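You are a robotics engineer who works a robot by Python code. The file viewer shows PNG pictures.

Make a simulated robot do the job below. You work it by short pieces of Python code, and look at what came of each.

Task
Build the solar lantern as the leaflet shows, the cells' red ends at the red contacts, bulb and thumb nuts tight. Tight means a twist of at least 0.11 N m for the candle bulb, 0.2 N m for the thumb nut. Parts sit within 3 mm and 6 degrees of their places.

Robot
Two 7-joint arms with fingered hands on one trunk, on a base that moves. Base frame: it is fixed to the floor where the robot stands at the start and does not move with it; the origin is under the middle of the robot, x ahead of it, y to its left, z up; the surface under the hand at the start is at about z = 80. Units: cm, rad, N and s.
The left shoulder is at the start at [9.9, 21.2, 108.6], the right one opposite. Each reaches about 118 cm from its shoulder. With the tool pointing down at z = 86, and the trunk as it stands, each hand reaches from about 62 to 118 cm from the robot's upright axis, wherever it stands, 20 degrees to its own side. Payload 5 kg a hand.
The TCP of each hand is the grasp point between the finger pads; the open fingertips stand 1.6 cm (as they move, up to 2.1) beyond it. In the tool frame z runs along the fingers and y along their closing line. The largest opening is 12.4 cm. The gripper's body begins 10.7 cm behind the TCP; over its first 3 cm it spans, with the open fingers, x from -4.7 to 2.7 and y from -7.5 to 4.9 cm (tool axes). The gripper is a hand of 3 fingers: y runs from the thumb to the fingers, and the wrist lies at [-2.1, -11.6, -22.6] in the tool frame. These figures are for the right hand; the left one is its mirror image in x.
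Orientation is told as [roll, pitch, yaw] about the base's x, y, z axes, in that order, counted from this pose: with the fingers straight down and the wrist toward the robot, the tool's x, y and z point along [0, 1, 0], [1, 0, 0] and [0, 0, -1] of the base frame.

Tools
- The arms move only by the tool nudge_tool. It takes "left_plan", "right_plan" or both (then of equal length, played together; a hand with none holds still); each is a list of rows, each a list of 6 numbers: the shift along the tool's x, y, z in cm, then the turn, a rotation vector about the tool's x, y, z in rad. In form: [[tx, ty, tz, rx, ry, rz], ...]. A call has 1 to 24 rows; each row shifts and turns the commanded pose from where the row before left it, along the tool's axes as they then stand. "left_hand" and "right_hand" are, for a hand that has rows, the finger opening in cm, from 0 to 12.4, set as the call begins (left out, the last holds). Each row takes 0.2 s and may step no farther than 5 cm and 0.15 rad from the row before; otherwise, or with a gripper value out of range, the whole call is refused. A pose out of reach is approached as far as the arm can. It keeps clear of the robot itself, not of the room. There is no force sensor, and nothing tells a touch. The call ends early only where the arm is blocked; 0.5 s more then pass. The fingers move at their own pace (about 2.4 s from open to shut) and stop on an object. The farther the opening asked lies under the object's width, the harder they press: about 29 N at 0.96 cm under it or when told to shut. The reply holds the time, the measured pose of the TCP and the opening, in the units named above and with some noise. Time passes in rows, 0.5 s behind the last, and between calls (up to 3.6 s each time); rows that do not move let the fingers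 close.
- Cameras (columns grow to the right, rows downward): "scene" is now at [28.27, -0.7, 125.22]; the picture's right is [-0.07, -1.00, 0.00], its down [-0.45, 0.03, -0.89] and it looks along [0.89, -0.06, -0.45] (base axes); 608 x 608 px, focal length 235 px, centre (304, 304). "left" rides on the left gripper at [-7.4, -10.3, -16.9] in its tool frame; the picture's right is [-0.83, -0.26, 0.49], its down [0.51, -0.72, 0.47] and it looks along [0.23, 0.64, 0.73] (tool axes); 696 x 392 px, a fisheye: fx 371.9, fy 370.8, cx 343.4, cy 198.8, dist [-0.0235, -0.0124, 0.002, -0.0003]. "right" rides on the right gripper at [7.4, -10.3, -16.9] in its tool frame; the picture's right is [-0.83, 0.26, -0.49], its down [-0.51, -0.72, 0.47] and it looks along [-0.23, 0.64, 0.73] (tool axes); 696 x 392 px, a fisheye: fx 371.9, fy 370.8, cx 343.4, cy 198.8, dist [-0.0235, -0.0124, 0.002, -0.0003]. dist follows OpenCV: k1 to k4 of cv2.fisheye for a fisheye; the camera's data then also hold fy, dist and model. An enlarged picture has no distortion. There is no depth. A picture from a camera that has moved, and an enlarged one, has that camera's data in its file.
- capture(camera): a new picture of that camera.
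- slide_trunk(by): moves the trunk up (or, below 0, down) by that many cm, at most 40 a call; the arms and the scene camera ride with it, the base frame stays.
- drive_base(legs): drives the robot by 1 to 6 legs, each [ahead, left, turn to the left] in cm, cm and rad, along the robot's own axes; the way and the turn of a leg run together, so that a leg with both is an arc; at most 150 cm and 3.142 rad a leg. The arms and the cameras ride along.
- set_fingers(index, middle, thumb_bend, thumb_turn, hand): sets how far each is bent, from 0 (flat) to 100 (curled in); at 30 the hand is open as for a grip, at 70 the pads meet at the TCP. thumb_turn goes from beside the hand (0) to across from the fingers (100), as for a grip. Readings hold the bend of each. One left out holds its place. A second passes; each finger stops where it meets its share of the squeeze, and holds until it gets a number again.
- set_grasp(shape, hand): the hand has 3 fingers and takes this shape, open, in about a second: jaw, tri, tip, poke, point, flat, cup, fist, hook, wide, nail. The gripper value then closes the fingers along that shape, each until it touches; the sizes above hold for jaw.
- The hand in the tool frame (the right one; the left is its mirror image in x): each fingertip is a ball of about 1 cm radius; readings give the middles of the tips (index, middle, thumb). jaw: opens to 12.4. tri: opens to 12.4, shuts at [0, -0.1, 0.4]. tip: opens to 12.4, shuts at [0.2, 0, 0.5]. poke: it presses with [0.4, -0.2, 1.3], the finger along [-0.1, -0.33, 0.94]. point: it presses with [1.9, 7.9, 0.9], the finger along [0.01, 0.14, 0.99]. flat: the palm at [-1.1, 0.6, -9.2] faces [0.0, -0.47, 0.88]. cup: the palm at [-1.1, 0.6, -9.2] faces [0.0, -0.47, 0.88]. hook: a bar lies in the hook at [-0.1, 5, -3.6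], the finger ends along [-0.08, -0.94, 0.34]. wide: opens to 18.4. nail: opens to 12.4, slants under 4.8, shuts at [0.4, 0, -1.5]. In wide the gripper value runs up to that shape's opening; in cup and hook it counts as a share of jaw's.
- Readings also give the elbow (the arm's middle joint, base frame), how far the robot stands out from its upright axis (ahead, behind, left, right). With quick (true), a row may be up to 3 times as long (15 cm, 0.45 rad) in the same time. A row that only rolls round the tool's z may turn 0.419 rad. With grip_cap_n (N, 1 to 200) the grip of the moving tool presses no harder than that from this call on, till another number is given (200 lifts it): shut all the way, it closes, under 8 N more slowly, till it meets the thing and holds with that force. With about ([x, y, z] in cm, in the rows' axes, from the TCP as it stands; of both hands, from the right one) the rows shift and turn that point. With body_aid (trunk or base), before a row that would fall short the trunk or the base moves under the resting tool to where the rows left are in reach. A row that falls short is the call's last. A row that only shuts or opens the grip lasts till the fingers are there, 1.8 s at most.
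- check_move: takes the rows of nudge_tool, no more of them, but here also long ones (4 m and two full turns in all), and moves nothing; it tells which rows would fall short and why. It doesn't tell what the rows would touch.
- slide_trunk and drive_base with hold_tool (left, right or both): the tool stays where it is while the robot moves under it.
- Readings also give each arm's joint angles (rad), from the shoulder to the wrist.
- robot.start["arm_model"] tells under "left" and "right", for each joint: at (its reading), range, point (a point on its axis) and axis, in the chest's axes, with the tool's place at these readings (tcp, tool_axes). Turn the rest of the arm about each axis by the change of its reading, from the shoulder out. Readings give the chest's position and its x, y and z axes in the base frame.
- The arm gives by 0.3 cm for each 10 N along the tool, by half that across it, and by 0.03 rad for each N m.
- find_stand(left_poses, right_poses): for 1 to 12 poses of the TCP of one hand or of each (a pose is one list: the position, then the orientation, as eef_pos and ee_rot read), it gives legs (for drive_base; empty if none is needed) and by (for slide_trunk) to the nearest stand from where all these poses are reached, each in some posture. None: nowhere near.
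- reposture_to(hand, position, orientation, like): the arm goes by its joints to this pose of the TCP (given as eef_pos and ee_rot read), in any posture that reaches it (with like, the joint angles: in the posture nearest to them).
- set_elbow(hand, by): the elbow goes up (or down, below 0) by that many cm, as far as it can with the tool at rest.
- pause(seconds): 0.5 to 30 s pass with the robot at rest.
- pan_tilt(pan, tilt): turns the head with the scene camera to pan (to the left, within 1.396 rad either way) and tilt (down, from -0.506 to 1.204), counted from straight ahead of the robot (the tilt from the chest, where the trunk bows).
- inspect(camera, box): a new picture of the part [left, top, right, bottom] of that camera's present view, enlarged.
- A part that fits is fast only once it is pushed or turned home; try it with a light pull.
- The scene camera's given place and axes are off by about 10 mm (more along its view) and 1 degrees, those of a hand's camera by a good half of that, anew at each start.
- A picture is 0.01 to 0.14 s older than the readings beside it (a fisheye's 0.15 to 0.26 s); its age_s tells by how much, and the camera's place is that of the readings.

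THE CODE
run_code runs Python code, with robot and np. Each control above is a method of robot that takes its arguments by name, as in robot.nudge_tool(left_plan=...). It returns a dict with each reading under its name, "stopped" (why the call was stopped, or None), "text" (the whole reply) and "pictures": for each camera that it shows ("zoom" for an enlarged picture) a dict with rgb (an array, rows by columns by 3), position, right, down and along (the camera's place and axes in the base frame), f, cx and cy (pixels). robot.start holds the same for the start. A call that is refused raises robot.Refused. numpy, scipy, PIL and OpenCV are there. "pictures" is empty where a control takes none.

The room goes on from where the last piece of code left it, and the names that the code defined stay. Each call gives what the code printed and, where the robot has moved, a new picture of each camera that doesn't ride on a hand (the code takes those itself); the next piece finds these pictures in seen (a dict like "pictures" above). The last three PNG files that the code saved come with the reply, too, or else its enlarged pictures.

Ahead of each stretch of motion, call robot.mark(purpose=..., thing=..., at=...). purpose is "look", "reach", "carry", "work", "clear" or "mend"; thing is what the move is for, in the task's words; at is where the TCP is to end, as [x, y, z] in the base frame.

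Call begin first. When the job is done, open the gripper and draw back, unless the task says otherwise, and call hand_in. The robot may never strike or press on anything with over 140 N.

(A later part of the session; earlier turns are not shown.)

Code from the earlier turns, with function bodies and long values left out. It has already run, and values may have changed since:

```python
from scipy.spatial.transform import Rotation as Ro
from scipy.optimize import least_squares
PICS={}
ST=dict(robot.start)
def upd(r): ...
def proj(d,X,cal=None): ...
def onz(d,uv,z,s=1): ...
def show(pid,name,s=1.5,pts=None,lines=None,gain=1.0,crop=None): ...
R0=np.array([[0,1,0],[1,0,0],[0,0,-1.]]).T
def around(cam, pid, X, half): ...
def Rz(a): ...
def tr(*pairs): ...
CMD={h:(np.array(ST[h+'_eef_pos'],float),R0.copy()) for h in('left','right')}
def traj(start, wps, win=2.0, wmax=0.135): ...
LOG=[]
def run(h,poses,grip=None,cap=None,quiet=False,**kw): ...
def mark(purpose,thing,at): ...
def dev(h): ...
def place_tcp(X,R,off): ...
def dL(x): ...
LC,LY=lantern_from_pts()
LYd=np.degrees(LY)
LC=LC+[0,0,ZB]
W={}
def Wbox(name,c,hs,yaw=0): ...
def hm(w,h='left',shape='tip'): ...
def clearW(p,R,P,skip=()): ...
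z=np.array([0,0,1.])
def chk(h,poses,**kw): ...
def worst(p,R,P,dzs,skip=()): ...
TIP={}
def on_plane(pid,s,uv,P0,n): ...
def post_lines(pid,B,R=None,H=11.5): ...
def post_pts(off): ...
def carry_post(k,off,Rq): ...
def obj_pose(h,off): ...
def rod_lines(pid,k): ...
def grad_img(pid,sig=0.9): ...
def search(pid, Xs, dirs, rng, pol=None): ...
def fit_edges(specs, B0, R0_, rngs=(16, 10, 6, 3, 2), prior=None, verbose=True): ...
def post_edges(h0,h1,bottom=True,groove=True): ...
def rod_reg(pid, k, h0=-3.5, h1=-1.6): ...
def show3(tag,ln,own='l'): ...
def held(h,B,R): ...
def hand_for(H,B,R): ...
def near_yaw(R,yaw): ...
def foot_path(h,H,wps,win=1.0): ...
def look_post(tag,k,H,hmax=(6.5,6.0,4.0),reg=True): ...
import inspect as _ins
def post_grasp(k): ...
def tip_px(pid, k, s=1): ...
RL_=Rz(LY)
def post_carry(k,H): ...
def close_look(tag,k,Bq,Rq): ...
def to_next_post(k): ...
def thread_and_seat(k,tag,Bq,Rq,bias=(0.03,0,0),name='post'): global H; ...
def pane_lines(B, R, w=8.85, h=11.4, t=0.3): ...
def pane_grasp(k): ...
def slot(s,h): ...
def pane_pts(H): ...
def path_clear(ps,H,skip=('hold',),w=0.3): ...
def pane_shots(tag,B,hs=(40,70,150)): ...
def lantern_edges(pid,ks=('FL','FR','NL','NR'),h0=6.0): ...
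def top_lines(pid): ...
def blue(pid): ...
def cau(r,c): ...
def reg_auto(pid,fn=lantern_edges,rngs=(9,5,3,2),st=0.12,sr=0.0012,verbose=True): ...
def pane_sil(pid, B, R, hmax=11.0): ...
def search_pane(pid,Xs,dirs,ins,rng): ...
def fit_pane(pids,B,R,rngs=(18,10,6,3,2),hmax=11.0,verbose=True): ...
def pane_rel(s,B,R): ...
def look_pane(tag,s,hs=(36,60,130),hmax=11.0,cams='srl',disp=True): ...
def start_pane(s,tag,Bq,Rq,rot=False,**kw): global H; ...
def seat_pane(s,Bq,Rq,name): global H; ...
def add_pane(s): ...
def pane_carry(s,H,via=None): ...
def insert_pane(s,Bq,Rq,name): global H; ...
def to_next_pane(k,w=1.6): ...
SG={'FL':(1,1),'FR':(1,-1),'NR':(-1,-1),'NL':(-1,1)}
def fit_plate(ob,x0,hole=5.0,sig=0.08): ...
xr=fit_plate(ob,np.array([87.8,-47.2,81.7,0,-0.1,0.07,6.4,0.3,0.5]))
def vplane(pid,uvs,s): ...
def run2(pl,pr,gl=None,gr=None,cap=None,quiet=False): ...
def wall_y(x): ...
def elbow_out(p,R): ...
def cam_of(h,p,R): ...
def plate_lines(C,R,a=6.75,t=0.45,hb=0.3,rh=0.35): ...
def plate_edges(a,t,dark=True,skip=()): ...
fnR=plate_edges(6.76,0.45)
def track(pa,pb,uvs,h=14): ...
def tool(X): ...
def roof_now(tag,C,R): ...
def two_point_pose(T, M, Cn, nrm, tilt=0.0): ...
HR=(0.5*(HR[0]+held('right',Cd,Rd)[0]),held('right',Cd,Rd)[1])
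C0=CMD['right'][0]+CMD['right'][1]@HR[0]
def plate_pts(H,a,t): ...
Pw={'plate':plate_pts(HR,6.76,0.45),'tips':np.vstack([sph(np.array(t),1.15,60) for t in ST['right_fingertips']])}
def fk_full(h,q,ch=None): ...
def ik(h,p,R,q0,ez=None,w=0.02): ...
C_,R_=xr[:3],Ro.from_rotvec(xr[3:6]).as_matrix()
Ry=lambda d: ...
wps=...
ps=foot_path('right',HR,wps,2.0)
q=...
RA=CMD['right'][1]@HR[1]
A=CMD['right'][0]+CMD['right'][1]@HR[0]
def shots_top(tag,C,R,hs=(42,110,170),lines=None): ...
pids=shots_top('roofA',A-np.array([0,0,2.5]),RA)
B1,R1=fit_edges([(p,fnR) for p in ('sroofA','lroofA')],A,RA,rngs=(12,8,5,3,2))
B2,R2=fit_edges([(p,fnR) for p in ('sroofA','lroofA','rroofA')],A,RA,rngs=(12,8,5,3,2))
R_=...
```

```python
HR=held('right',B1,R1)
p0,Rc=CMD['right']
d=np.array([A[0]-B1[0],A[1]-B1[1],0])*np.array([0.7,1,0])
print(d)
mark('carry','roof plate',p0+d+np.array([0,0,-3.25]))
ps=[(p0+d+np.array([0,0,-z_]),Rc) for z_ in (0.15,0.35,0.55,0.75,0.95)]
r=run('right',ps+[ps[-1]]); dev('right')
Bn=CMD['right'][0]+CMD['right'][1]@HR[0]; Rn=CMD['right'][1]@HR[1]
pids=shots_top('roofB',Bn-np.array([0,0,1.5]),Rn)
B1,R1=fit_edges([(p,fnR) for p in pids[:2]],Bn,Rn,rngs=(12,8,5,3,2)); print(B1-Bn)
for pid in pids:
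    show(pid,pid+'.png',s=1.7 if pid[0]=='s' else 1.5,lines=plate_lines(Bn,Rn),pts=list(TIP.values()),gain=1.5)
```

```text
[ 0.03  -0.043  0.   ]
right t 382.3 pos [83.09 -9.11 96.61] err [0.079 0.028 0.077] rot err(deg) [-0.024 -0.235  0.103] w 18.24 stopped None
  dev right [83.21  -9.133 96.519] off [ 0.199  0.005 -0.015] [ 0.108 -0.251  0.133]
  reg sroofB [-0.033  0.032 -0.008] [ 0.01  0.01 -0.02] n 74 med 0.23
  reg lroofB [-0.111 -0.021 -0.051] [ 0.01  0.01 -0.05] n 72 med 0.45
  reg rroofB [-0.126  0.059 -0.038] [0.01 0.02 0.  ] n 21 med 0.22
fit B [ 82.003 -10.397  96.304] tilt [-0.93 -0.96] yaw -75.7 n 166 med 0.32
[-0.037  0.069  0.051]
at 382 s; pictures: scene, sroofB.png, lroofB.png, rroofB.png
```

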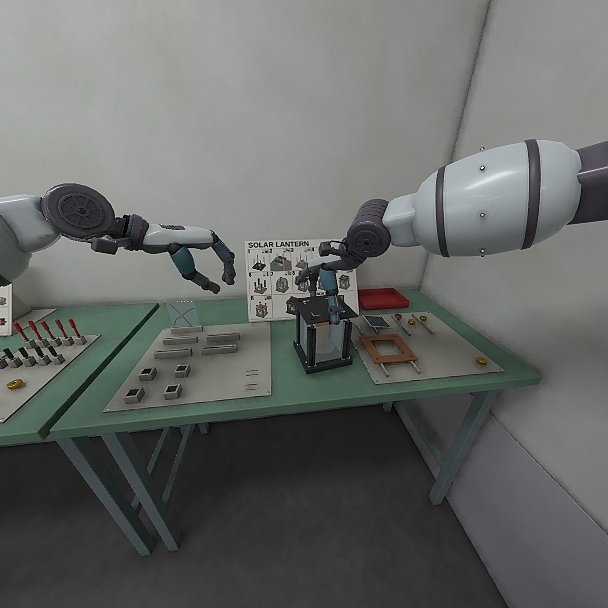

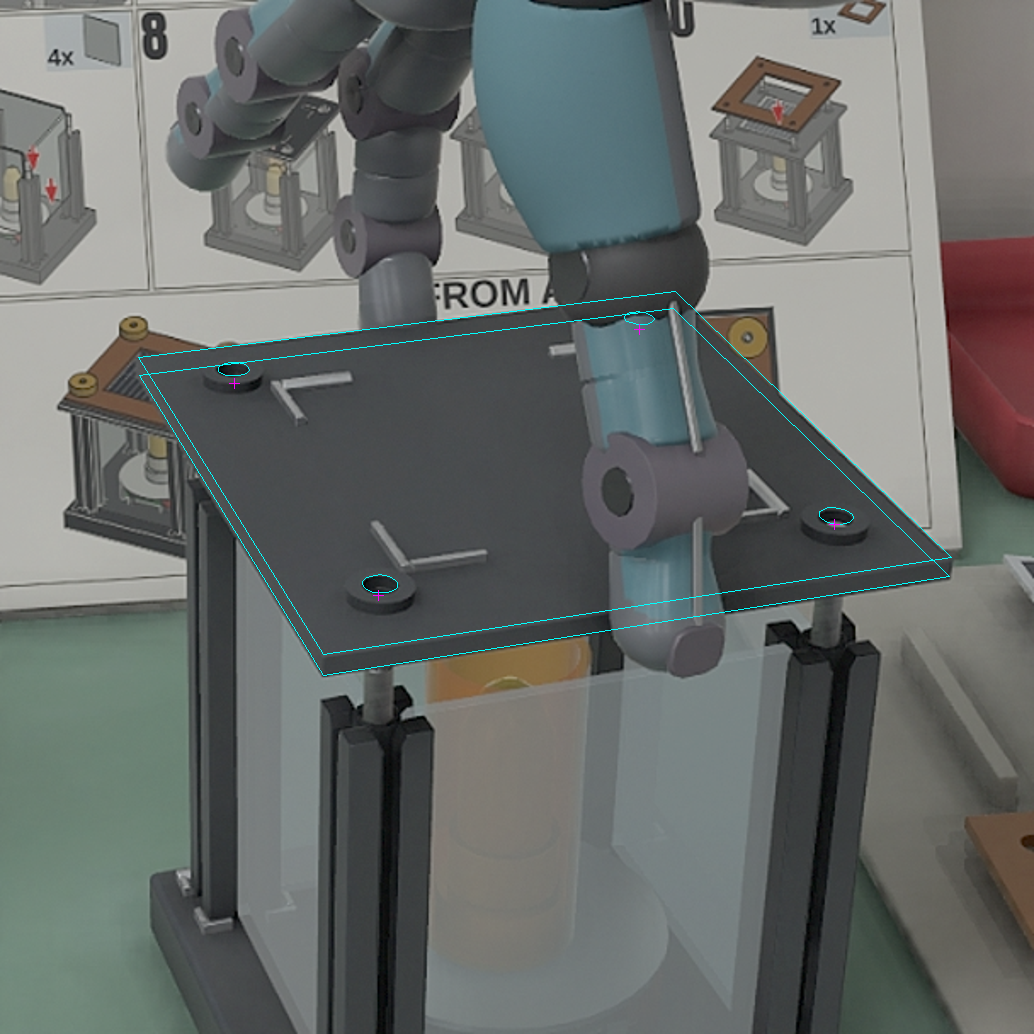

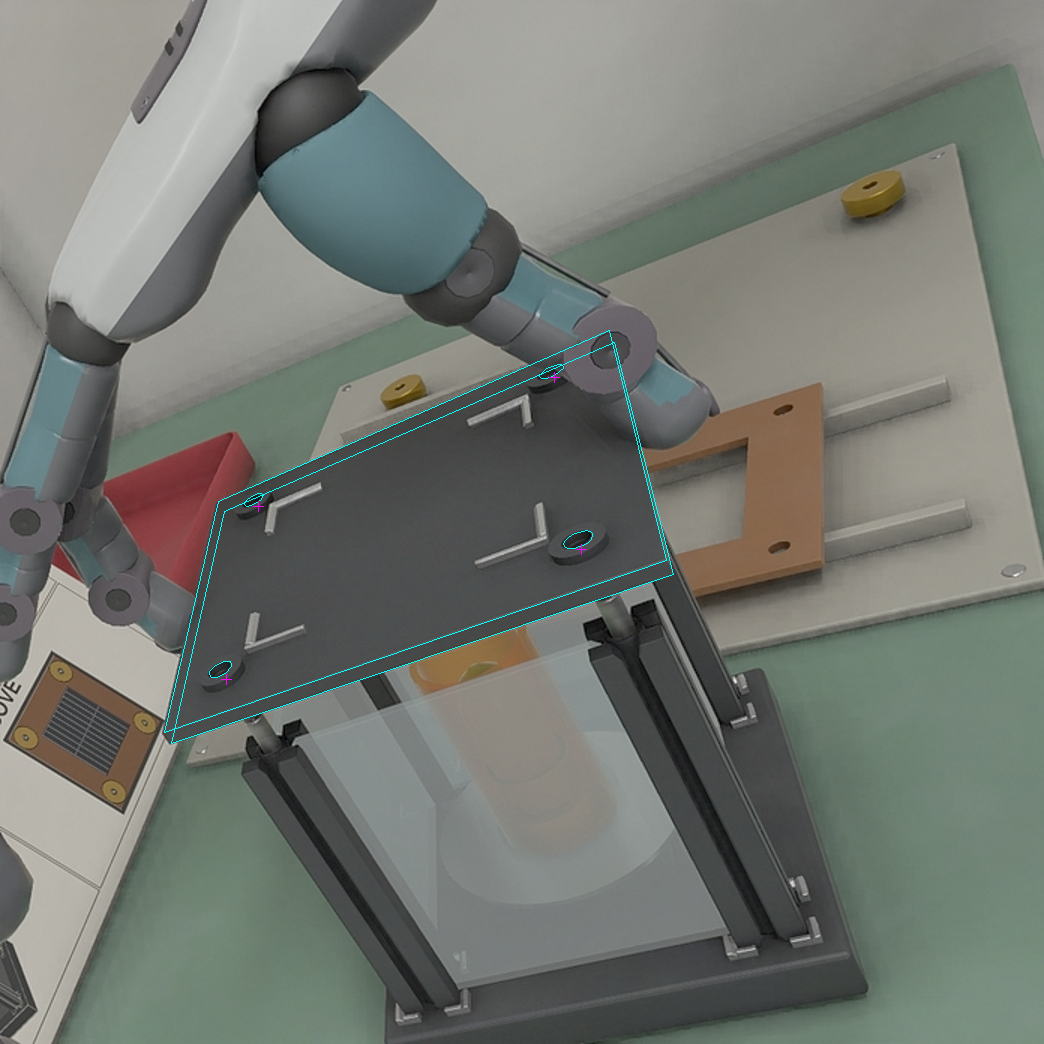

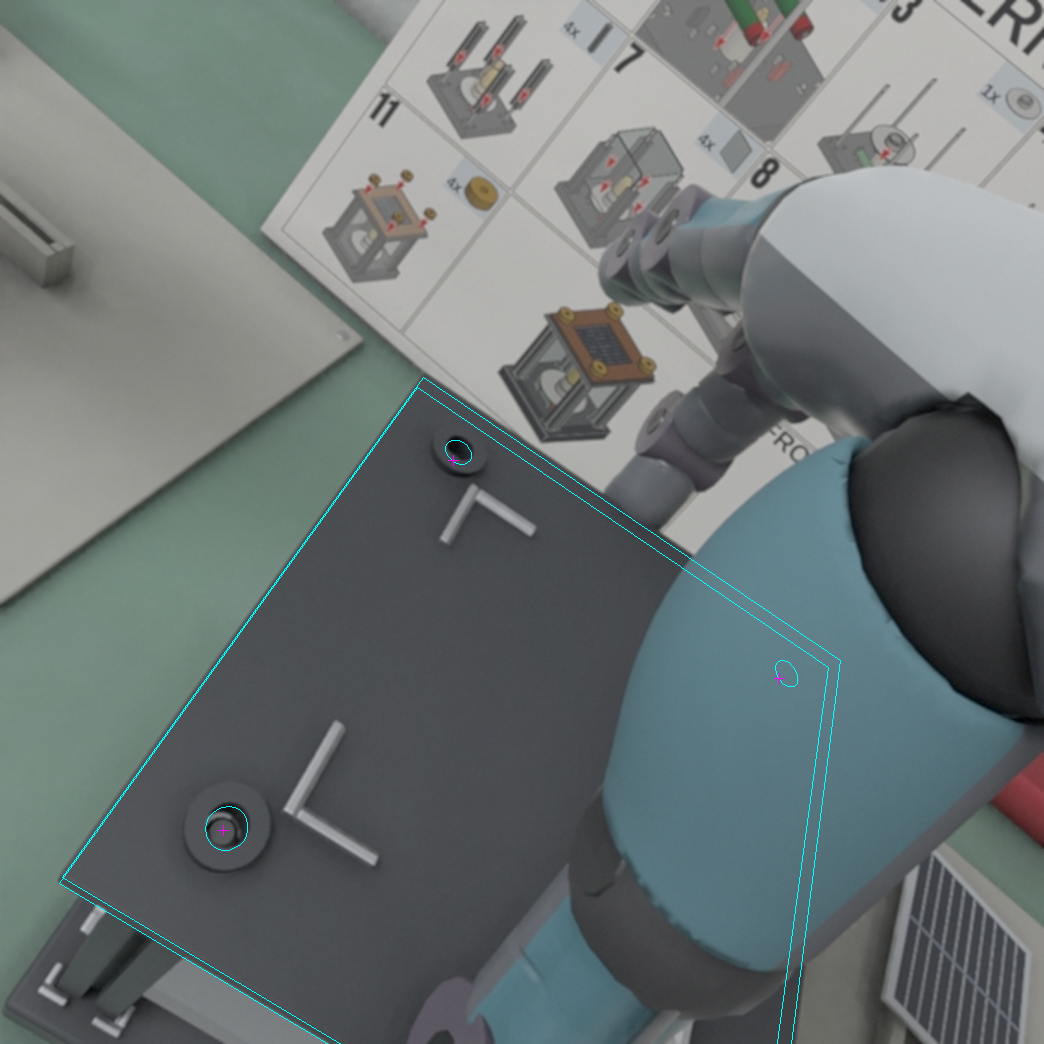

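```python
p0,Rc=CMD['right']; dz=Bn[2]-93.97; print(dz)
ps=[(p0+np.array([0,0,-dz*s]),Rc) for s in (0.15,0.35,0.55,0.75,0.9,1.0)]
r=run('right',ps+[ps[-1]]); dev('right')
Bn=CMD['right'][0]+CMD['right'][1]@HR[0]; Rn=CMD['right'][1]@HR[1]
pids=shots_top('roofC',Bn-np.array([0,0,0.5]),Rn)
B1,R1=fit_edges([(p,fnR) for p in pids[:2]],Bn,Rn,rngs=(8,5,3,2)); print(B1-Bn)
for pid in pids:
    show(pid,pid+'.png',s=1.7 if pid[0]=='s' else 1.5,lines=plate_lines(Bn,Rn),pts=list(TIP.values()),gain=1.5)
```

```text
2.283250895683821
right t 383.8 pos [83.03 -9.16 94.46] err [ 0.019 -0.022  0.21 ] rot err(deg) [-0.024 -0.235  0.103] w 18.23 stopped None
  dev right [83.183 -9.111 94.359] off [0.172 0.027 0.109] [ 0.207 -0.263  0.103]
  reg sroofC [-0.087  0.036 -0.112] [0.01 0.04 0.  ] n 68 med 0.39
  reg lroofC [-0.114 -0.009 -0.088] [ 0.02  0.03 -0.03] n 53 med 0.28
  reg rroofC [-0.023 -0.004  0.044] [ 0.   -0.   -0.01] n 27 med 0.29
fit B [ 81.968 -10.378  94.069] tilt [-1.54 -0.5 ] yaw -75.7 n 136 med 0.32
[-0.072  0.089  0.099]
at 384 s; pictures: scene, sroofC.png, lroofC.png, rroofC.png
```

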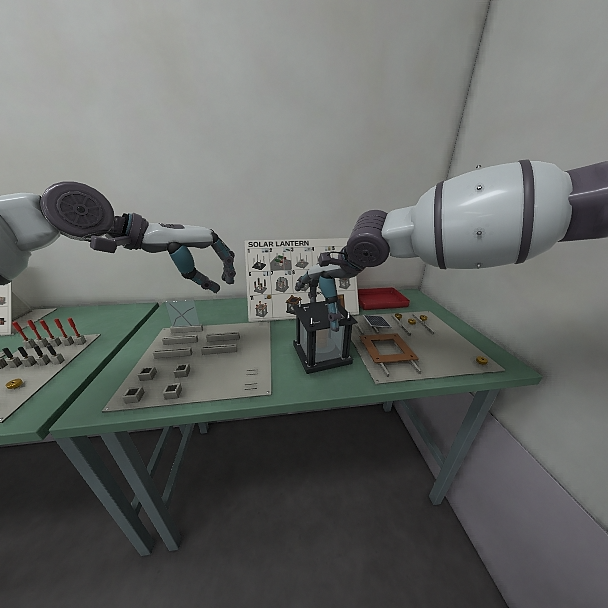

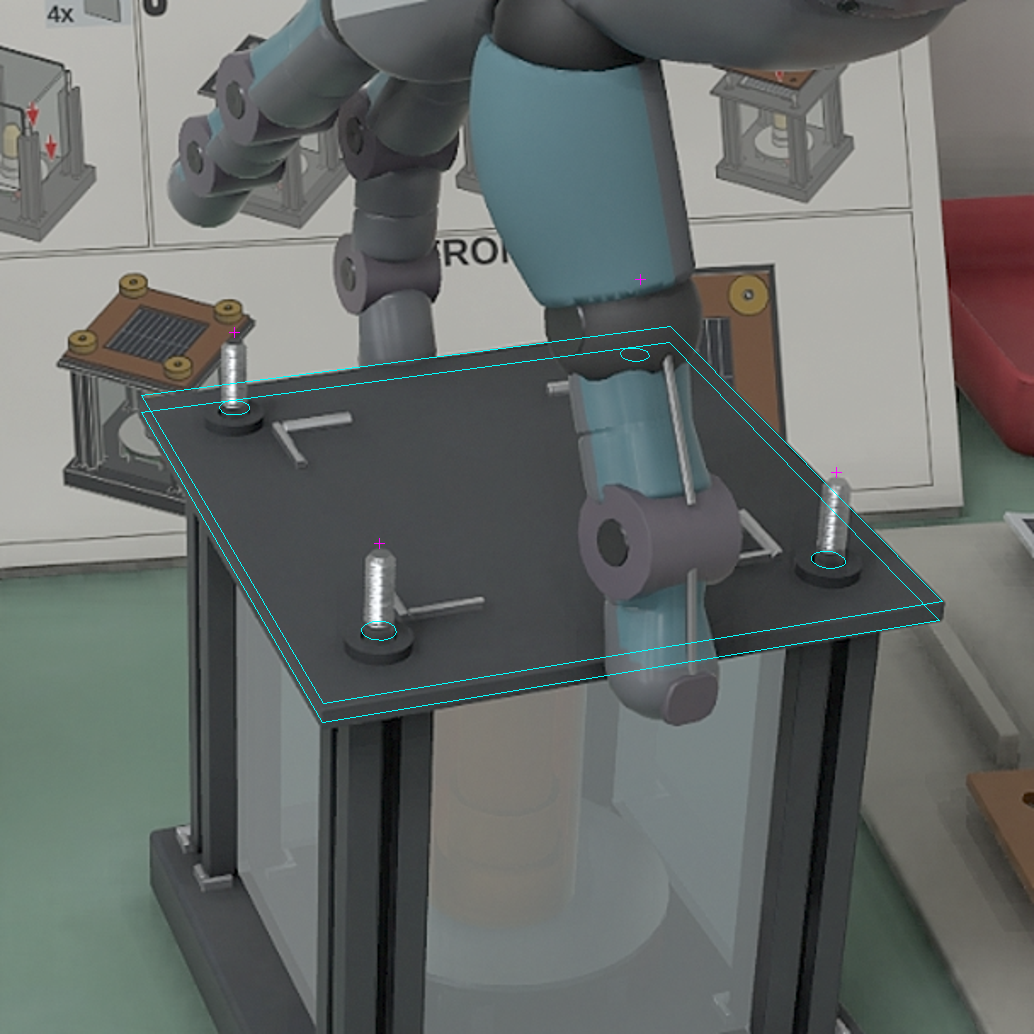

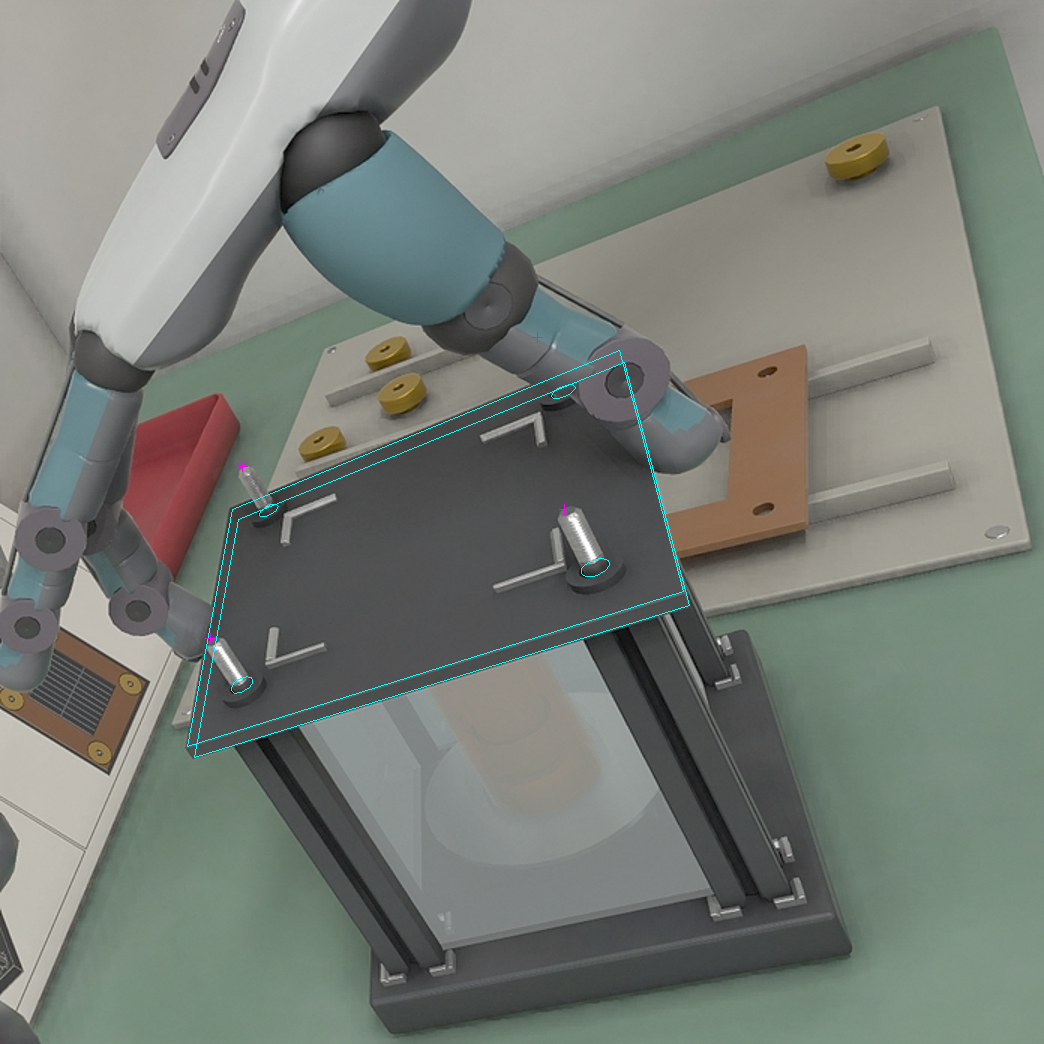

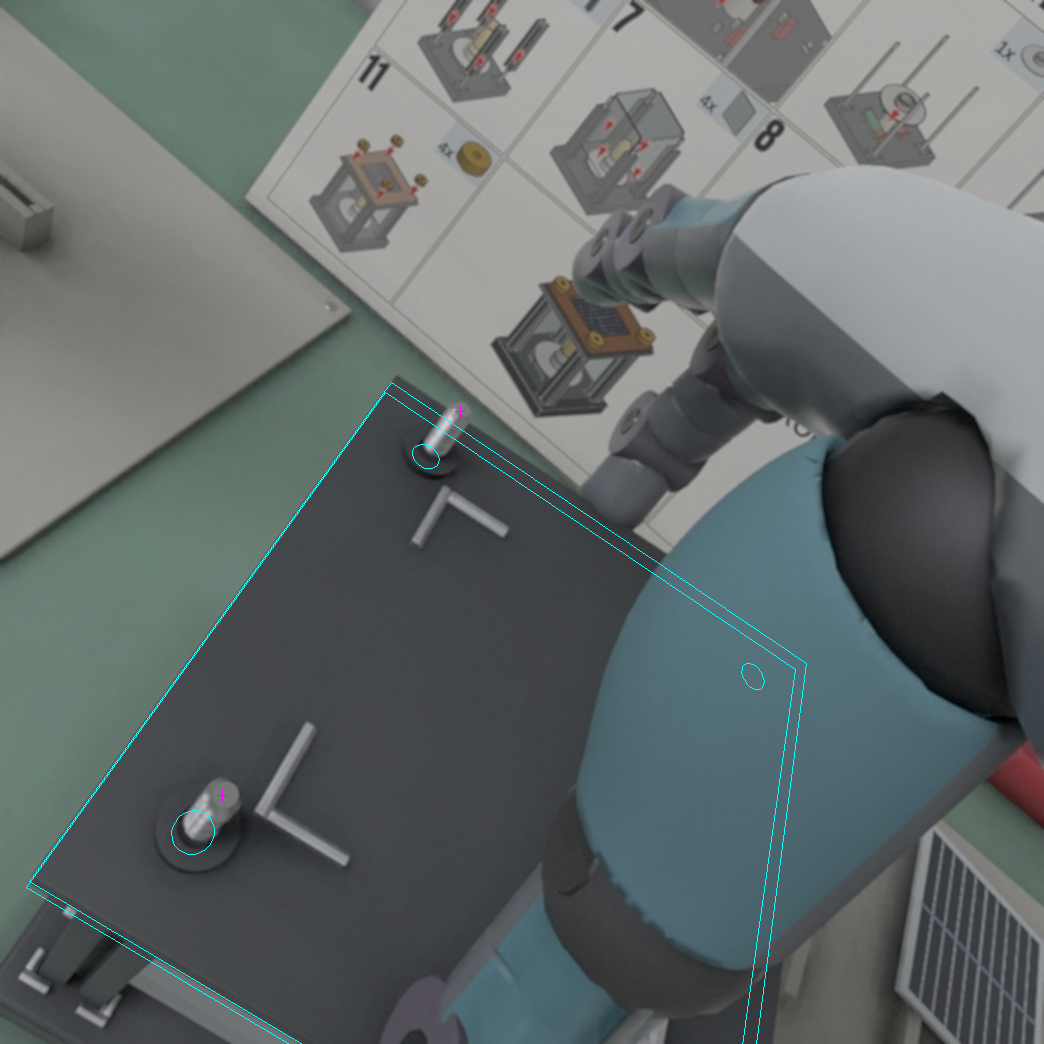

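```python
print({k:v for k,v in ST.items() if k.startswith('right')})
Pc=np.array([97,-31,81.2])
around('scene','sp1',Pc,30); around('right','rp1',Pc,70)
show('sp1','a.png',s=1.7,gain=1.3); show('rp1','b.png',s=1.5,gain=1.3); show('lx_panel','c.png',s=1.5,gain=1.3)
```

```text
{'right_eef_pos': [83.03, -9.16, 94.46], 'right_ee_rot': [0.076, -0.077, 0.372], 'right_width': 18.23, 'right_shape': 'fingers', 'right_bend': [8.0, 37.0, 0.0, 100.0], 'right_fingertips': [[1.41, 10.81, -1.76], [-1.82, 6.02, 0.73], [0.19, -8.87, -0.58]], 'right_joint angles': [-0.408, 2.433, 1.005, 1.803, 1.435, -0.689, 0.866], 'right_elbow': [43.63, -49.85, 126.53], "right joints allow a turn about the tool's z of": [1.047, -1.571]}
at 384 s; pictures: a.png, b.png, c.png
```

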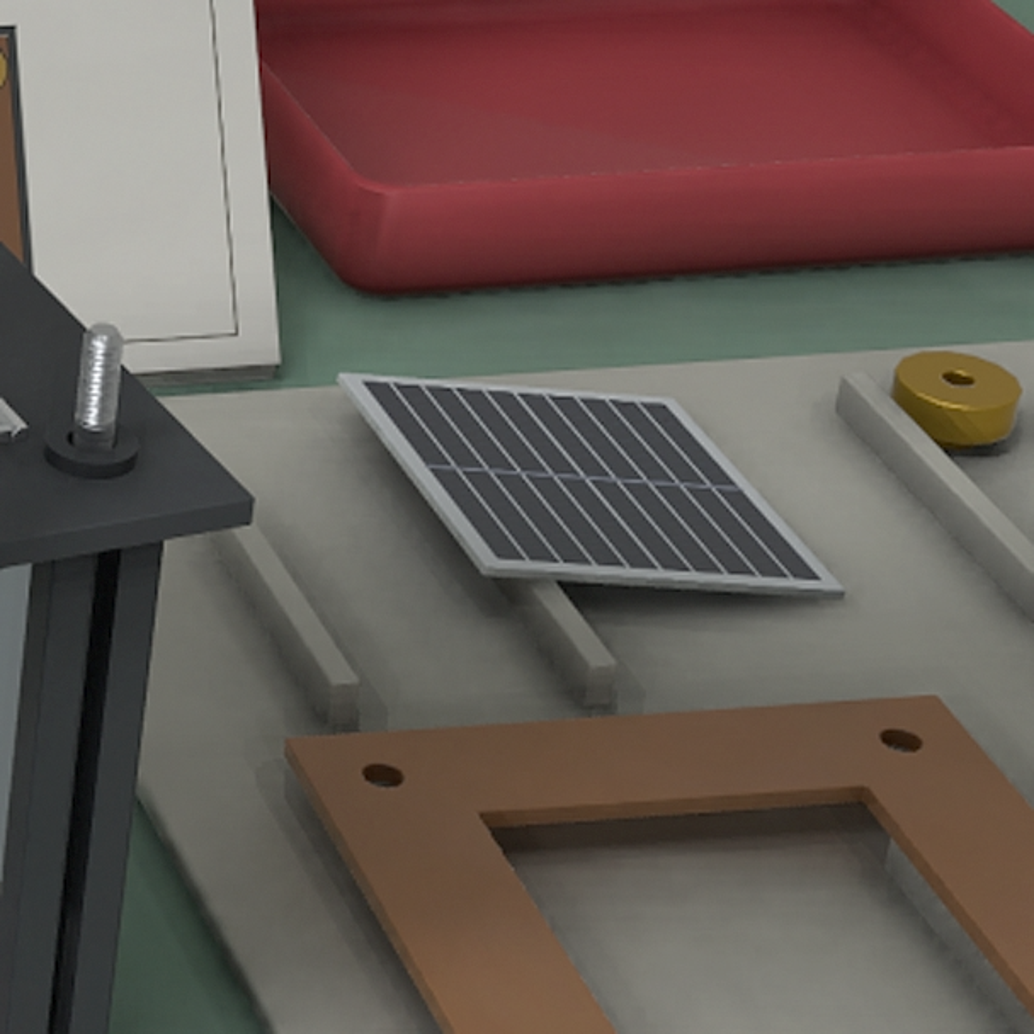

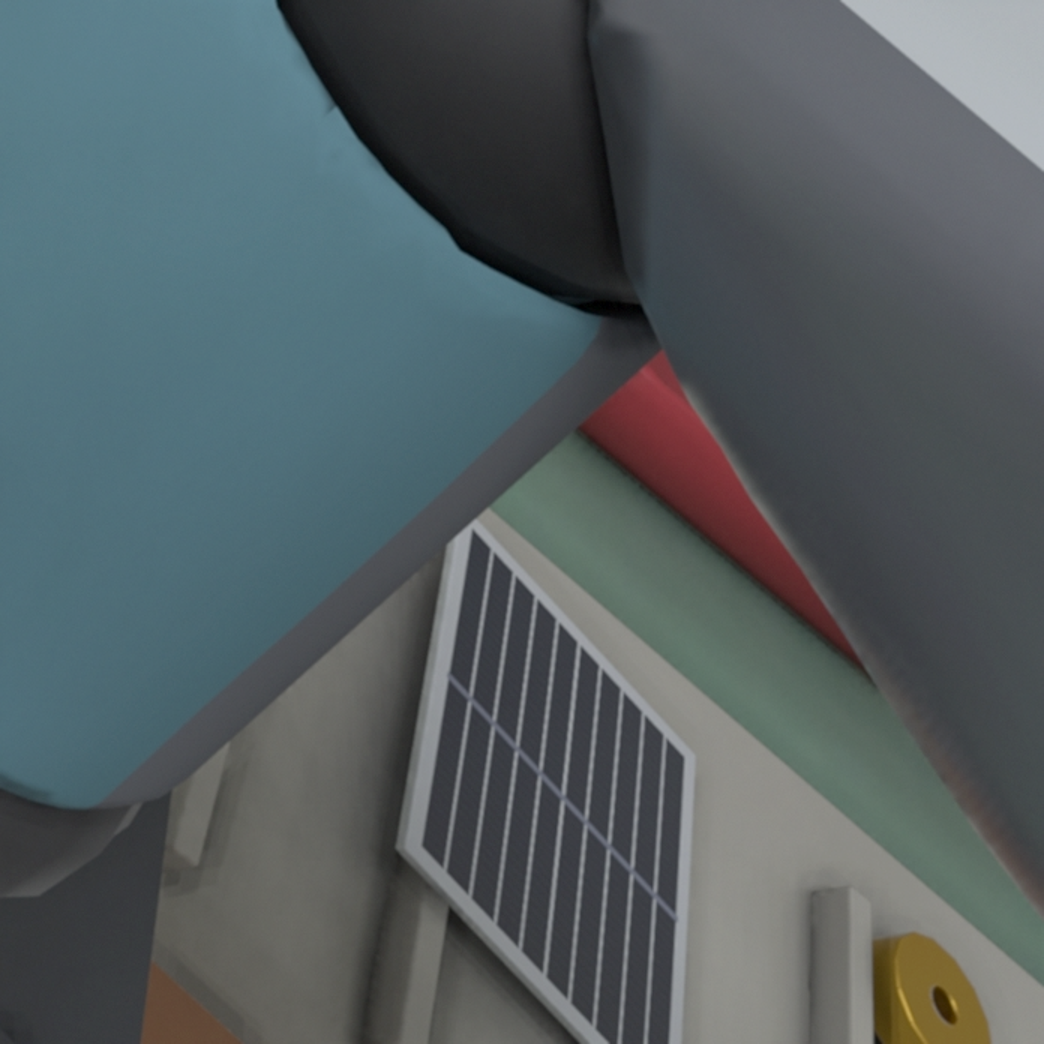

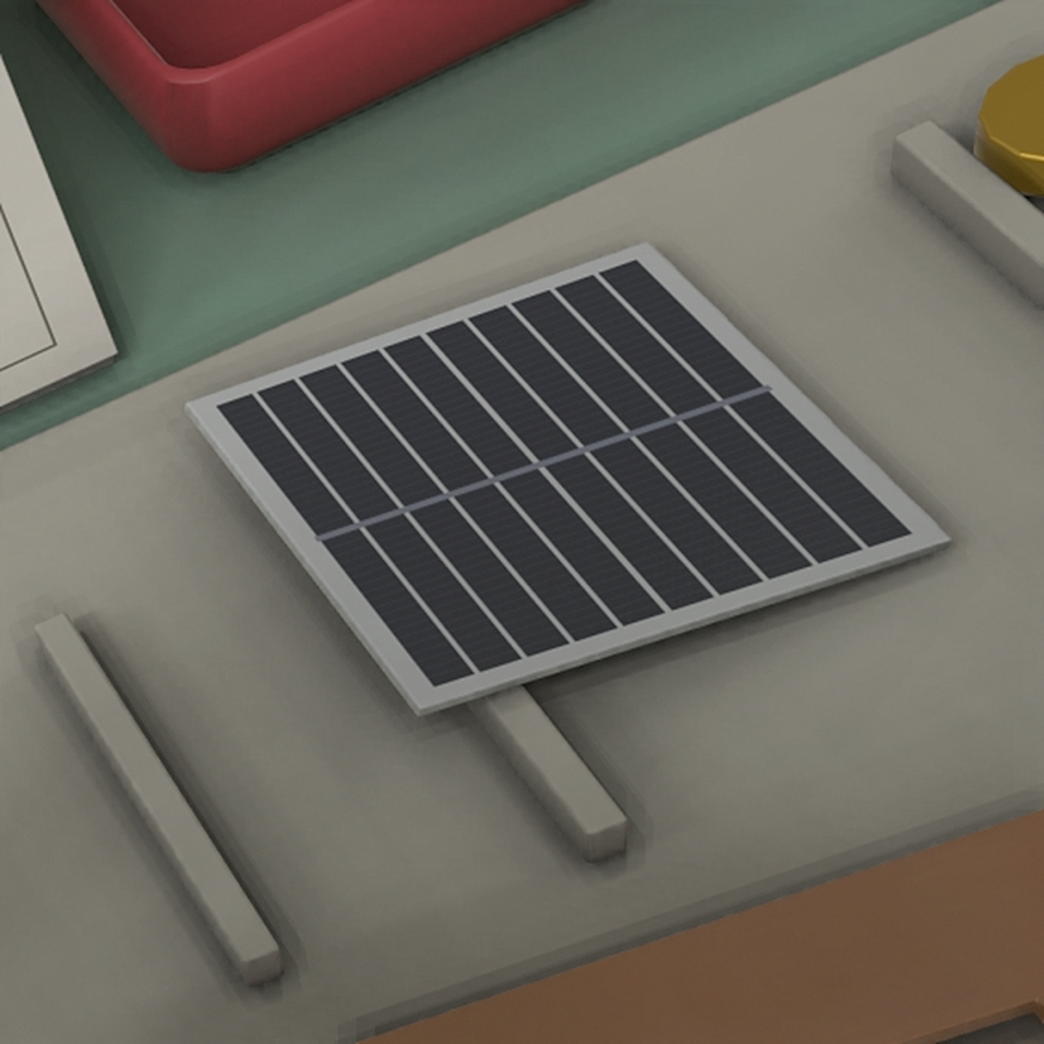

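```python
print(list(W.keys()))
obs={'sp1':(1.7,{'FL':(339,374),'FR':(672,399),'NR':(844,591),'NL':(485,569)}),
     'rp1':(1.5,{'FR':(695,756),'NL':(404,846)}),
     'lx_panel':(1.5,{'FL':(187,404),'FR':(647,241),'NR':(951,538),'NL':(421,710)})}
print(SG)
def fit_sq(obs,x0,a_fix=None):
    def f(x):
        R=Ro.from_rotvec(x[3:6]).as_matrix(); out=[]
        for pid,(s,dd) in obs.items():
            for k,uv in dd.items():
                a=x[6] if a_fix is None else a_fix
                out+=list(proj(pid,x[:3]+R@np.array([a*SG[k][0],a*SG[k][1],0]))-(np.array(uv)+0.5)/s)
        return np.array(out)
    q=least_squares(f,x0); R=Ro.from_rotvec(q.x[3:6]).as_matrix()
    print('C',q.x[:3],'normal',R[:,2],'yaw',np.degrees(np.arctan2(R[1,0],R[0,0])),'a',q.x[6],'res',np.round(q.fun,1))
    return q.x[:3],R,q.x[6]
PC,PR,Pa=fit_sq(obs,np.r_[97,-31,81.3,0.15,0,0.07,4])
for k in SG: print(k,PC+PR@np.array([Pa*SG[k][0],Pa*SG[k][1],0]))
```

```text
['holdR1', 'holdR2', 'holdL1', 'holdL2', 'paneL3', 'holdL3', 'pholdFL', 'pholdFR', 'pholdNL', 'pholdNR', 'rodNL', 'rodNR', 'rodFL', 'rodFR', 'socket', 'stud', 'leaflet', 'refl', 'collar', 'sleeveL', 'pFR', 'pFL', 'pNR', 'pNL', 'glF', 'glL', 'glR', 'glN', 'frame', 'panel', 'nut1', 'nut2', 'nut3', 'nut4']
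{'FL': (1, 1), 'FR': (1, -1), 'NR': (-1, -1), 'NL': (-1, 1)}
C [ 98.313 -32.949  81.196] normal [ 0.009 -0.153  0.988] yaw 4.714825648365053 a 3.9785255108338644 res [ 1.7 -3.2  1.9 -3.8  1.6 -3.5  1.7 -3.7 -6.7 -2.  -6.6  0.2  1.6  0.2  1.7  0.4  0.5  0.8  0.8 -0.3]
FL [101.953 -28.704  81.819]
FR [102.603 -36.54   80.599]
NR [ 94.673 -37.194  80.572]
NL [ 94.023 -29.358  81.792]
at 384 s; pictures: none, as the robot has not moved
```

```python
seen_=set()
for h,c,s in LOG:
    for hh in('left','right'):
        k=(hh,s.get(hh+'_shape'),round(s.get(hh+'_width',0),0))
        if k not in seen_ and k[2]>=2:
            seen_.add(k); print(k,s.get(hh+'_width'),s.get(hh+'_fingertips'),s.get(hh+'_bend'))
```

```text
('left', 'tip', 7.0) 6.8 [[-0.03, 4.29, 0.59], [1.34, -0.42, -5.68], [-0.01, -4.6, 0.45]] [48.0, 93.0, 47.0, 100.0]
('right', 'jaw', 12.0) 12.39 [[0.94, 7.16, 0.38], [-1.63, 7.19, 0.45], [-0.08, -7.17, 0.18]] [30.0, 30.0, 30.0, 97.0]
('left', 'tip', 5.0) 4.59 [[-0.14, 3.14, 0.49], [1.36, -0.47, -6.46], [0.02, -3.47, 0.35]] [56.0, 97.0, 54.0, 100.0]
('left', 'tip', 6.0) 5.86 [[0.06, 3.87, 0.48], [1.29, -0.46, -5.83], [0.0, -4.07, 0.38]] [50.0, 94.0, 51.0, 100.0]
('left', 'tip', 2.0) 1.65 [[-0.29, 1.75, 0.51], [1.28, -0.47, -5.59], [-0.07, -1.47, 0.2]] [65.0, 93.0, 65.0, 100.0]
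('left', 'tip', 4.0) 4.43 [[-0.1, 3.22, 0.43], [1.23, -0.32, -7.13], [-0.02, -3.43, 0.42]] [55.0, 100.0, 56.0, 100.0]
('left', 'tip', 3.0) 2.52 [[-0.16, 2.24, 0.44], [1.32, -0.49, -5.69], [0.05, -2.42, 0.42]] [61.0, 93.0, 62.0, 100.0]
('left', 'jaw', 4.0) 4.05 [[-0.87, 3.1, 0.51], [1.63, 3.11, 0.52], [-0.01, -3.25, 0.41]] [56.0, 56.0, 57.0, 100.0]
('left', 'jaw', 3.0) 2.67 [[-0.94, 2.28, 0.55], [1.65, 2.46, 0.47], [0.01, -2.49, 0.47]] [61.0, 61.0, 61.0, 100.0]
('left', 'jaw', 5.0) 5.32 [[-0.8, 3.62, 0.41], [1.48, 3.72, 0.42], [0.02, -3.82, 0.33]] [53.0, 53.0, 55.0, 100.0]
('left', 'jaw', 2.0) 2.49 [[-0.79, 2.17, 0.47], [1.57, 2.15, 0.62], [-0.03, -2.32, 0.38]] [62.0, 62.0, 62.0, 100.0]
('right', 'wide', 18.0) 18.34 [[0.87, 10.15, -1.93], [-1.63, 10.19, -1.81], [-0.02, -10.33, -1.96]] [14.0, 16.0, 0.0, 100.0]
('right', 'wide', 15.0) 15.14 [[0.92, 8.45, -0.36], [-1.54, 8.54, -0.36], [-0.01, -8.48, -0.5]] [25.0, 24.0, 0.0, 100.0]
('right', 'wide', 13.0) 13.05 [[0.86, 7.38, 0.29], [-1.56, 7.44, 0.36], [0.03, -7.71, -0.13]] [29.0, 29.0, 38.0, 97.0]
('right', 'wide', 12.0) 11.76 [[0.8, 6.79, 0.5], [-1.5, 6.86, 0.49], [0.0, -6.84, 0.32]] [32.0, 32.0, 16.0, 98.0]
('right', 'wide', 14.0) 13.53 [[0.88, 7.65, 0.17], [-1.64, 7.94, 0.06], [0.08, -8.02, -0.25]] [26.0, 27.0, 16.0, 97.0]
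('right', 'fingers', 17.0) 17.43 [[1.41, 10.81, -1.76], [-1.57, 8.41, 0.36], [0.03, -8.09, -0.15]] [8.0, 24.0, 9.0, 100.0]
('right', 'fingers', 18.0) 18.24 [[1.41, 10.81, -1.76], [-1.81, 6.11, 0.7], [0.19, -8.87, -0.58]] [8.0, 36.0, 1.0, 100.0]
at 384 s; pictures: none, as the robot has not moved
```

```python
for a,b in (((583,832),(583,671)),((626,820),(614,668))):
    X,e=tr(('lx_panel',1.5,a),('sp1',1.7,b)); print(X,e,PR.T@(X-PC))
for uv in ((583,832),(626,820),(484,697),(526,687)):
    X=on_plane('lx_panel',np.array(uv)/1.5,np.array([0,0,81.42]),z) if False else onz('lx_panel',np.array(uv)/1.5,81.4); print(uv,X,PR.T@(X-PC))
for k,uv in obs['lx_panel'][1].items():
    Xk=PC+PR@np.array([Pa*SG[k][0],Pa*SG[k][1],0]); print(k,onz('lx_panel',np.array(uv)/1.5,Xk[2])-Xk)
print(W['panel'],W['frame'],W['leaflet'])
```

```text
[ 91.495 -30.574  80.845] [0.023 0.023] [-6.601  2.843 -0.773]
[ 91.415 -31.147  80.947] [0.021 0.021] [-6.728  2.3   -0.585]
(583, 832) [ 91.177 -30.463  81.4  ] [-6.906  3.063 -0.244]
(626, 820) [ 91.154 -31.053  81.4  ] [-6.978  2.484 -0.154]
(484, 697) [ 94.132 -30.306  81.4  ] [-3.949  2.976 -0.241]
(526, 687) [ 94.059 -30.896  81.4  ] [-4.07   2.401 -0.151]
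FL [0.042 0.034 0.   ]
FR [0.048 0.026 0.   ]
NR [ 0.038 -0.002  0.   ]
NL [0.012 0.02  0.   ]
('box', array([ 97. , -31. ,  81.3]), array([4.2, 4.2, 1.2]), np.float64(0.06806784082777885)) ('box', array([ 82.4 , -30.42,  81.2 ]), array([6.25, 6.25, 0.75]), np.float64(0.06806784082777885)) ('box', array([104. ,  -7.5,  95. ]), array([ 2., 21., 15.]), np.float64(0.06806784082777885))
at 384 s; pictures: none, as the robot has not moved
```

```python
Wbox('roof',[LC[0],LC[1],93.9],[6.76,6.76,0.4],np.radians(LYd))
Wbox('railP',PC+PR@np.array([-1.9,2.7,0])*[1,1,0]+[0,0,-0.3],[5.1,0.33,0.5],np.radians(4)); W.pop('panel')
Wbox('redtray',[118,-42,82],[9.5,16,2],np.radians(4))
Rg=PR@R0            # hand square to the tilted panel
POFF=np.array([0,-0.07,0.53])
Xg=PC+PR@np.array([0,0.5,0.17])
pg=place_tcp(Xg,Rg,POFF); print(pg)
print(worst(pg,Rg,hm(9.2,'right','tip'),[0,1,2,4]))
p0,Rc=CMD['right']
u_=RL_[:,0]
wps=[(p0-0.3*u_+[0,0,0.8],Rc,0.8),(p0-0.3*u_+[0,0,5.5],Rc,2.2),(np.array([90,-24,99.5]),None,4.0),(pg+[0,0,7.5],Rg,4.0),(pg+[0,0,4.5],Rg,2.5)]
wps[2]=(wps[2][0],Ro.from_matrix([Rc,Rg]).mean().as_matrix(),4.0)
ps=traj(CMD['right'],wps,2.0); print(len(ps))
chk('right',ps)
P_=hm(17,'right','jaw')
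for p,R in ps: print(np.round(p,1),worst(p,R,P_,[0],skip=('roof',) if p[2]<96.5 and p[1]>-12 else ())[:2],np.round(elbow_out(p,R),1))
Rp=RL_@R0; pp=np.array([LC[0],LC[1],96.0])
chk('right',[(pg+[0,0,4.5],Rg),(pg,Rg),(pg+[0,0,10],Rg),(np.array([90,-22,99]),Rp),(pp+[0,0,3],Rp),(pp,Rp)])
```

```text
[ 98.348 -32.558  81.964]
[('ttip', (0.84, 'railP')), ('tdist', (0.94, 'railP')), ('itip', (1.94, 'railP'))]
15
every row is in reach
right fingertips at the last pose, as now bent (base frame): [[109.1, -30.6, 88.5], [104.6, -33.8, 85.5], [89.6, -33.2, 87.1]]
[82.9 -9.2 94.4] [('ttip', (1.99, 'glN')), ('tdist', (2.0, 'glN'))] [62.7  9.6 46.2]
[82.8 -9.2 95.2] [('ttip', (2.21, 'glN')), ('tdist', (2.26, 'glN'))] [62.6  9.6 46.2]
[82.7 -9.2 96.9] [('ttip', (1.17, 'roof')), ('tdist', (1.25, 'roof'))] [62.8  9.7 46.2]
[82.9 -9.6 98.8] [('ttip', (2.65, 'roof')), ('tdist', (2.79, 'roof'))] [63.2  9.7 45.8]
[ 83.9 -11.5  99.6] [('ttip', (3.13, 'rodNR')), ('tdist', (3.2, 'rodNR'))] [64.3  9.2 43.9]
[ 85.5 -14.9  99.7] [('ttip', (1.99, 'rodNR')), ('tdist', (2.04, 'rodNR'))] [65.8  8.3 40.7]
[ 87.2 -18.3  99.6] [('ttip', (3.64, 'rodNR')), ('tdist', (3.75, 'rodNR'))] [67.6  7.6 37.4]
[ 88.9 -21.7  99.5] [('mid', (3.51, 'leaflet')), ('itip', (3.95, 'leaflet'))] [69.5  7.1 34.1]
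[ 90.7 -24.6  98.4] [('mid', (1.87, 'leaflet')), ('itip', (2.24, 'leaflet'))] [71.4  7.  31.3]
[ 92.7 -26.8  96.2] [('mid', (0.04, 'leaflet')), ('itip', (0.32, 'leaflet'))] [73.4  7.2 29.2]
[ 94.8 -28.9  93.8] [('itip', (-1.64, 'leaflet')), ('idist', (-1.55, 'leaflet'))] [75.5  7.7 27.2]
[ 96.8 -31.   91.3] [('idist', (-0.37, 'leaflet')), ('itip', (-0.32, 'leaflet'))] [77.6  8.4 25.2]
[ 98.1 -32.3  88.9] [('idist', (1.22, 'leaflet')), ('itip', (1.27, 'leaflet'))] [79.   8.9 23.9]
[ 98.3 -32.6  87.1] [('mid', (1.41, 'redtray')), ('idist', (1.57, 'leaflet'))] [79.3  9.  23.7]
[ 98.3 -32.6  86.5] [('mid', (0.81, 'redtray')), ('itip', (1.18, 'redtray'))] [79.3  9.  23.7]
every row is in reach
right fingertips at the last pose, as now bent (base frame): [[92.3, -6.6, 97.8], [88.4, -10.8, 95.3], [73.4, -12.4, 96.6]]
at 384 s; pictures: scene
```

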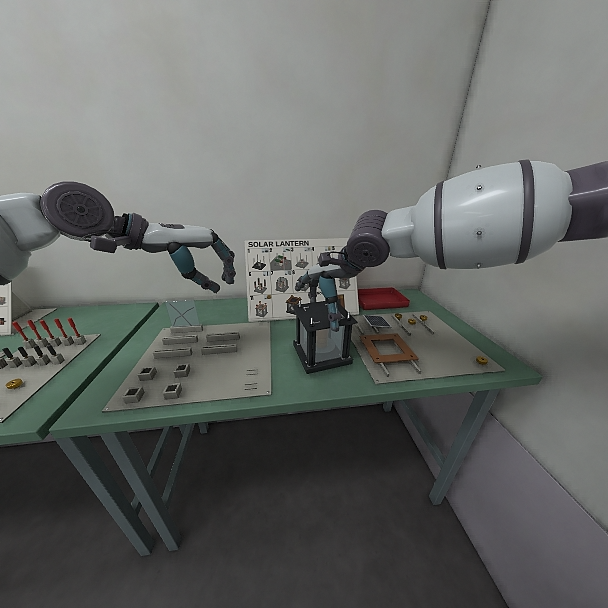

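```python
print('leaflet corner',onz('sp1',np.array([279,375])/1.7,80.25),'red tray corner',onz('sp1',np.array([370,295])/1.7,80.25))
Rm=Ro.from_matrix([Rc,Rg]).mean().as_matrix()
wps=[(p0-0.3*u_+[0,0,0.8],Rc,0.8),(p0-0.3*u_+[0,0,5.5],Rc,2.2),(np.array([88,-26,99.5]),Rm,4.2),(np.array([96.5,-33,90.5]),Rg,4.0),(pg+[0,0,4.8],Rg,2.5)]
ps=traj(CMD['right'],wps,2.0); print(len(ps))
r=chk('right',ps)
P_=hm(18.5,'right','jaw')
for p,R in ps[3:]: print(np.round(p,1),worst(p,R,P_,[0])[:2],np.round(elbow_out(p,R),1))
```

```text
leaflet corner [104.516 -28.195  80.25 ] red tray corner [108.14  -31.357  80.25 ]
15
every row is in reach
right fingertips at the last pose, as now bent (base frame): [[109.1, -30.6, 88.8], [104.5, -33.8, 85.8], [89.5, -33.2, 87.4]]
[82.9 -9.7 98.8] [('ttip', (3.05, 'roof')), ('tdist', (3.16, 'roof'))] [63.2  9.6 45.7]
[ 83.6 -12.   99.7] [('ttip', (3.71, 'rodNR')), ('tdist', (3.74, 'rodNR'))] [64.   8.8 43.5]
[ 84.8 -15.8  99.7] [('ttip', (3.38, 'rodNR')), ('tdist', (3.43, 'rodNR'))] [65.2  7.5 39.8]
[ 86.  -19.7  99.6] [('ttip', (4.78, 'roof')), ('tdist', (4.83, 'roof'))] [66.6  6.4 36. ]
[ 87.3 -23.5  99.4] [('mid', (4.49, 'leaflet')), ('itip', (4.94, 'leaflet'))] [68.2  5.6 32.3]
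[ 89.  -26.6  98.3] [('mid', (2.99, 'leaflet')), ('itip', (3.34, 'leaflet'))] [70.1  5.4 29.5]
[ 91.2 -28.7  96.1] [('mid', (0.94, 'leaflet')), ('itip', (1.19, 'leaflet'))] [72.2  5.8 27.5]
[ 93.5 -30.6  93.6] [('itip', (-0.8, 'leaflet')), ('idist', (-0.67, 'leaflet'))] [74.6  6.5 25.7]
[ 95.7 -32.2  91.2] [('idist', (0.86, 'leaflet')), ('itip', (0.9, 'leaflet'))] [76.8  7.3 24.1]
[ 97.3 -32.8  88.9] [('idist', (1.69, 'leaflet')), ('itip', (1.75, 'leaflet'))] [78.3  8.2 23.5]
[ 98.1 -32.6  87.3] [('idist', (1.61, 'leaflet')), ('mid', (1.65, 'redtray'))] [79.1  8.8 23.6]
[ 98.3 -32.6  86.8] [('mid', (1.11, 'redtray')), ('itip', (1.49, 'redtray'))] [79.3  9.  23.7]
at 384 s; pictures: scene
```

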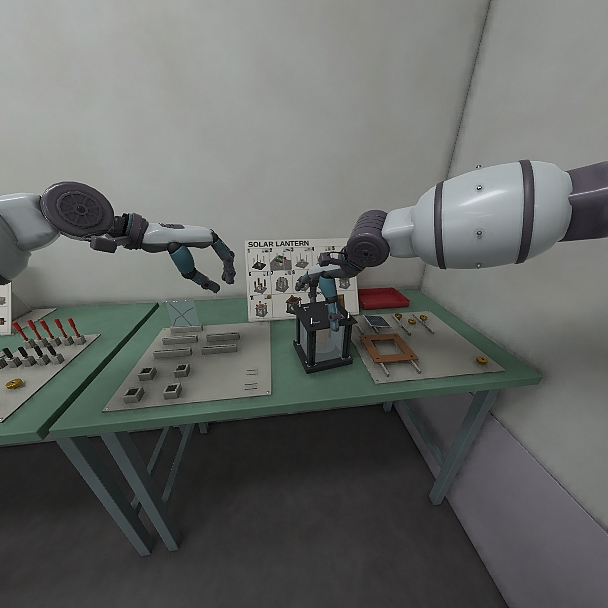

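```python
Wbox('leaflet',[105.3,-7.2,95],[2.2,21.1,15],np.radians(3.9))
wps=[(p0-0.35*u_+[0,0,0.5],Rc,0.6),(p0-0.35*u_+[0,0,5.5],Rc,2.2),(np.array([87,-23,99.5]),Rm,4.2),(np.array([91,-30.3,93.5]),Rg,4.0)]
ps=traj(CMD['right'],wps,2.0); print(len(ps))
print([worst(p,R,P_,[0])[0] for p,R in ps[3:]],min(elbow_out(p,R)[1] for p,R in ps))
mark('clear','roof plate',p0)
r=upd(robot.set_fingers(middle=31,thumb_bend=0,hand='right')); print(ST['right_fingertips'],ST['right_bend']); dev('right')
pids=shots_top('roofD',Bn-np.array([0,0,0.5]),Rn)
for pid in pids[:2]:
    show(pid,pid+'.png',s=1.7 if pid[0]=='s' else 1.5,lines=plate_lines(np.r_[LC[:2],93.95],RL_),pts=list(TIP.values()),gain=1.5)
```

```text
12
[('ttip', (2.83, 'roof')), ('ttip', (3.68, 'roof')), ('ttip', (3.23, 'rodNR')), ('ttip', (4.07, 'roof')), ('ttip', (5.84, 'roof')), ('mid', (4.9, 'leaflet')), ('mid', (3.68, 'leaflet')), ('itip', (2.84, 'leaflet')), ('itip', (2.51, 'leaflet'))] 5.2
[[1.41, 10.81, -1.76], [-1.64, 7.03, 0.51], [-1.11, -9.51, -0.96]] [8.0, 31.0, 1.0, 100.0]
  dev right [83.233 -9.279 94.209] off [ 0.222 -0.141 -0.041] [ 0.082 -0.295  0.139]
  reg sroofD [-0.054  0.037 -0.01 ] [ 0.    0.01 -0.01] n 56 med 0.4
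  reg lroofD [-0.116 -0.022 -0.046] [ 0.01  0.02 -0.04] n 55 med 0.48
  reg rroofD [0.032 0.171 0.047] [ 0.02 -0.01 -0.  ] n 30 med 0.46
at 385 s; pictures: scene, sroofD.png, lroofD.png
```

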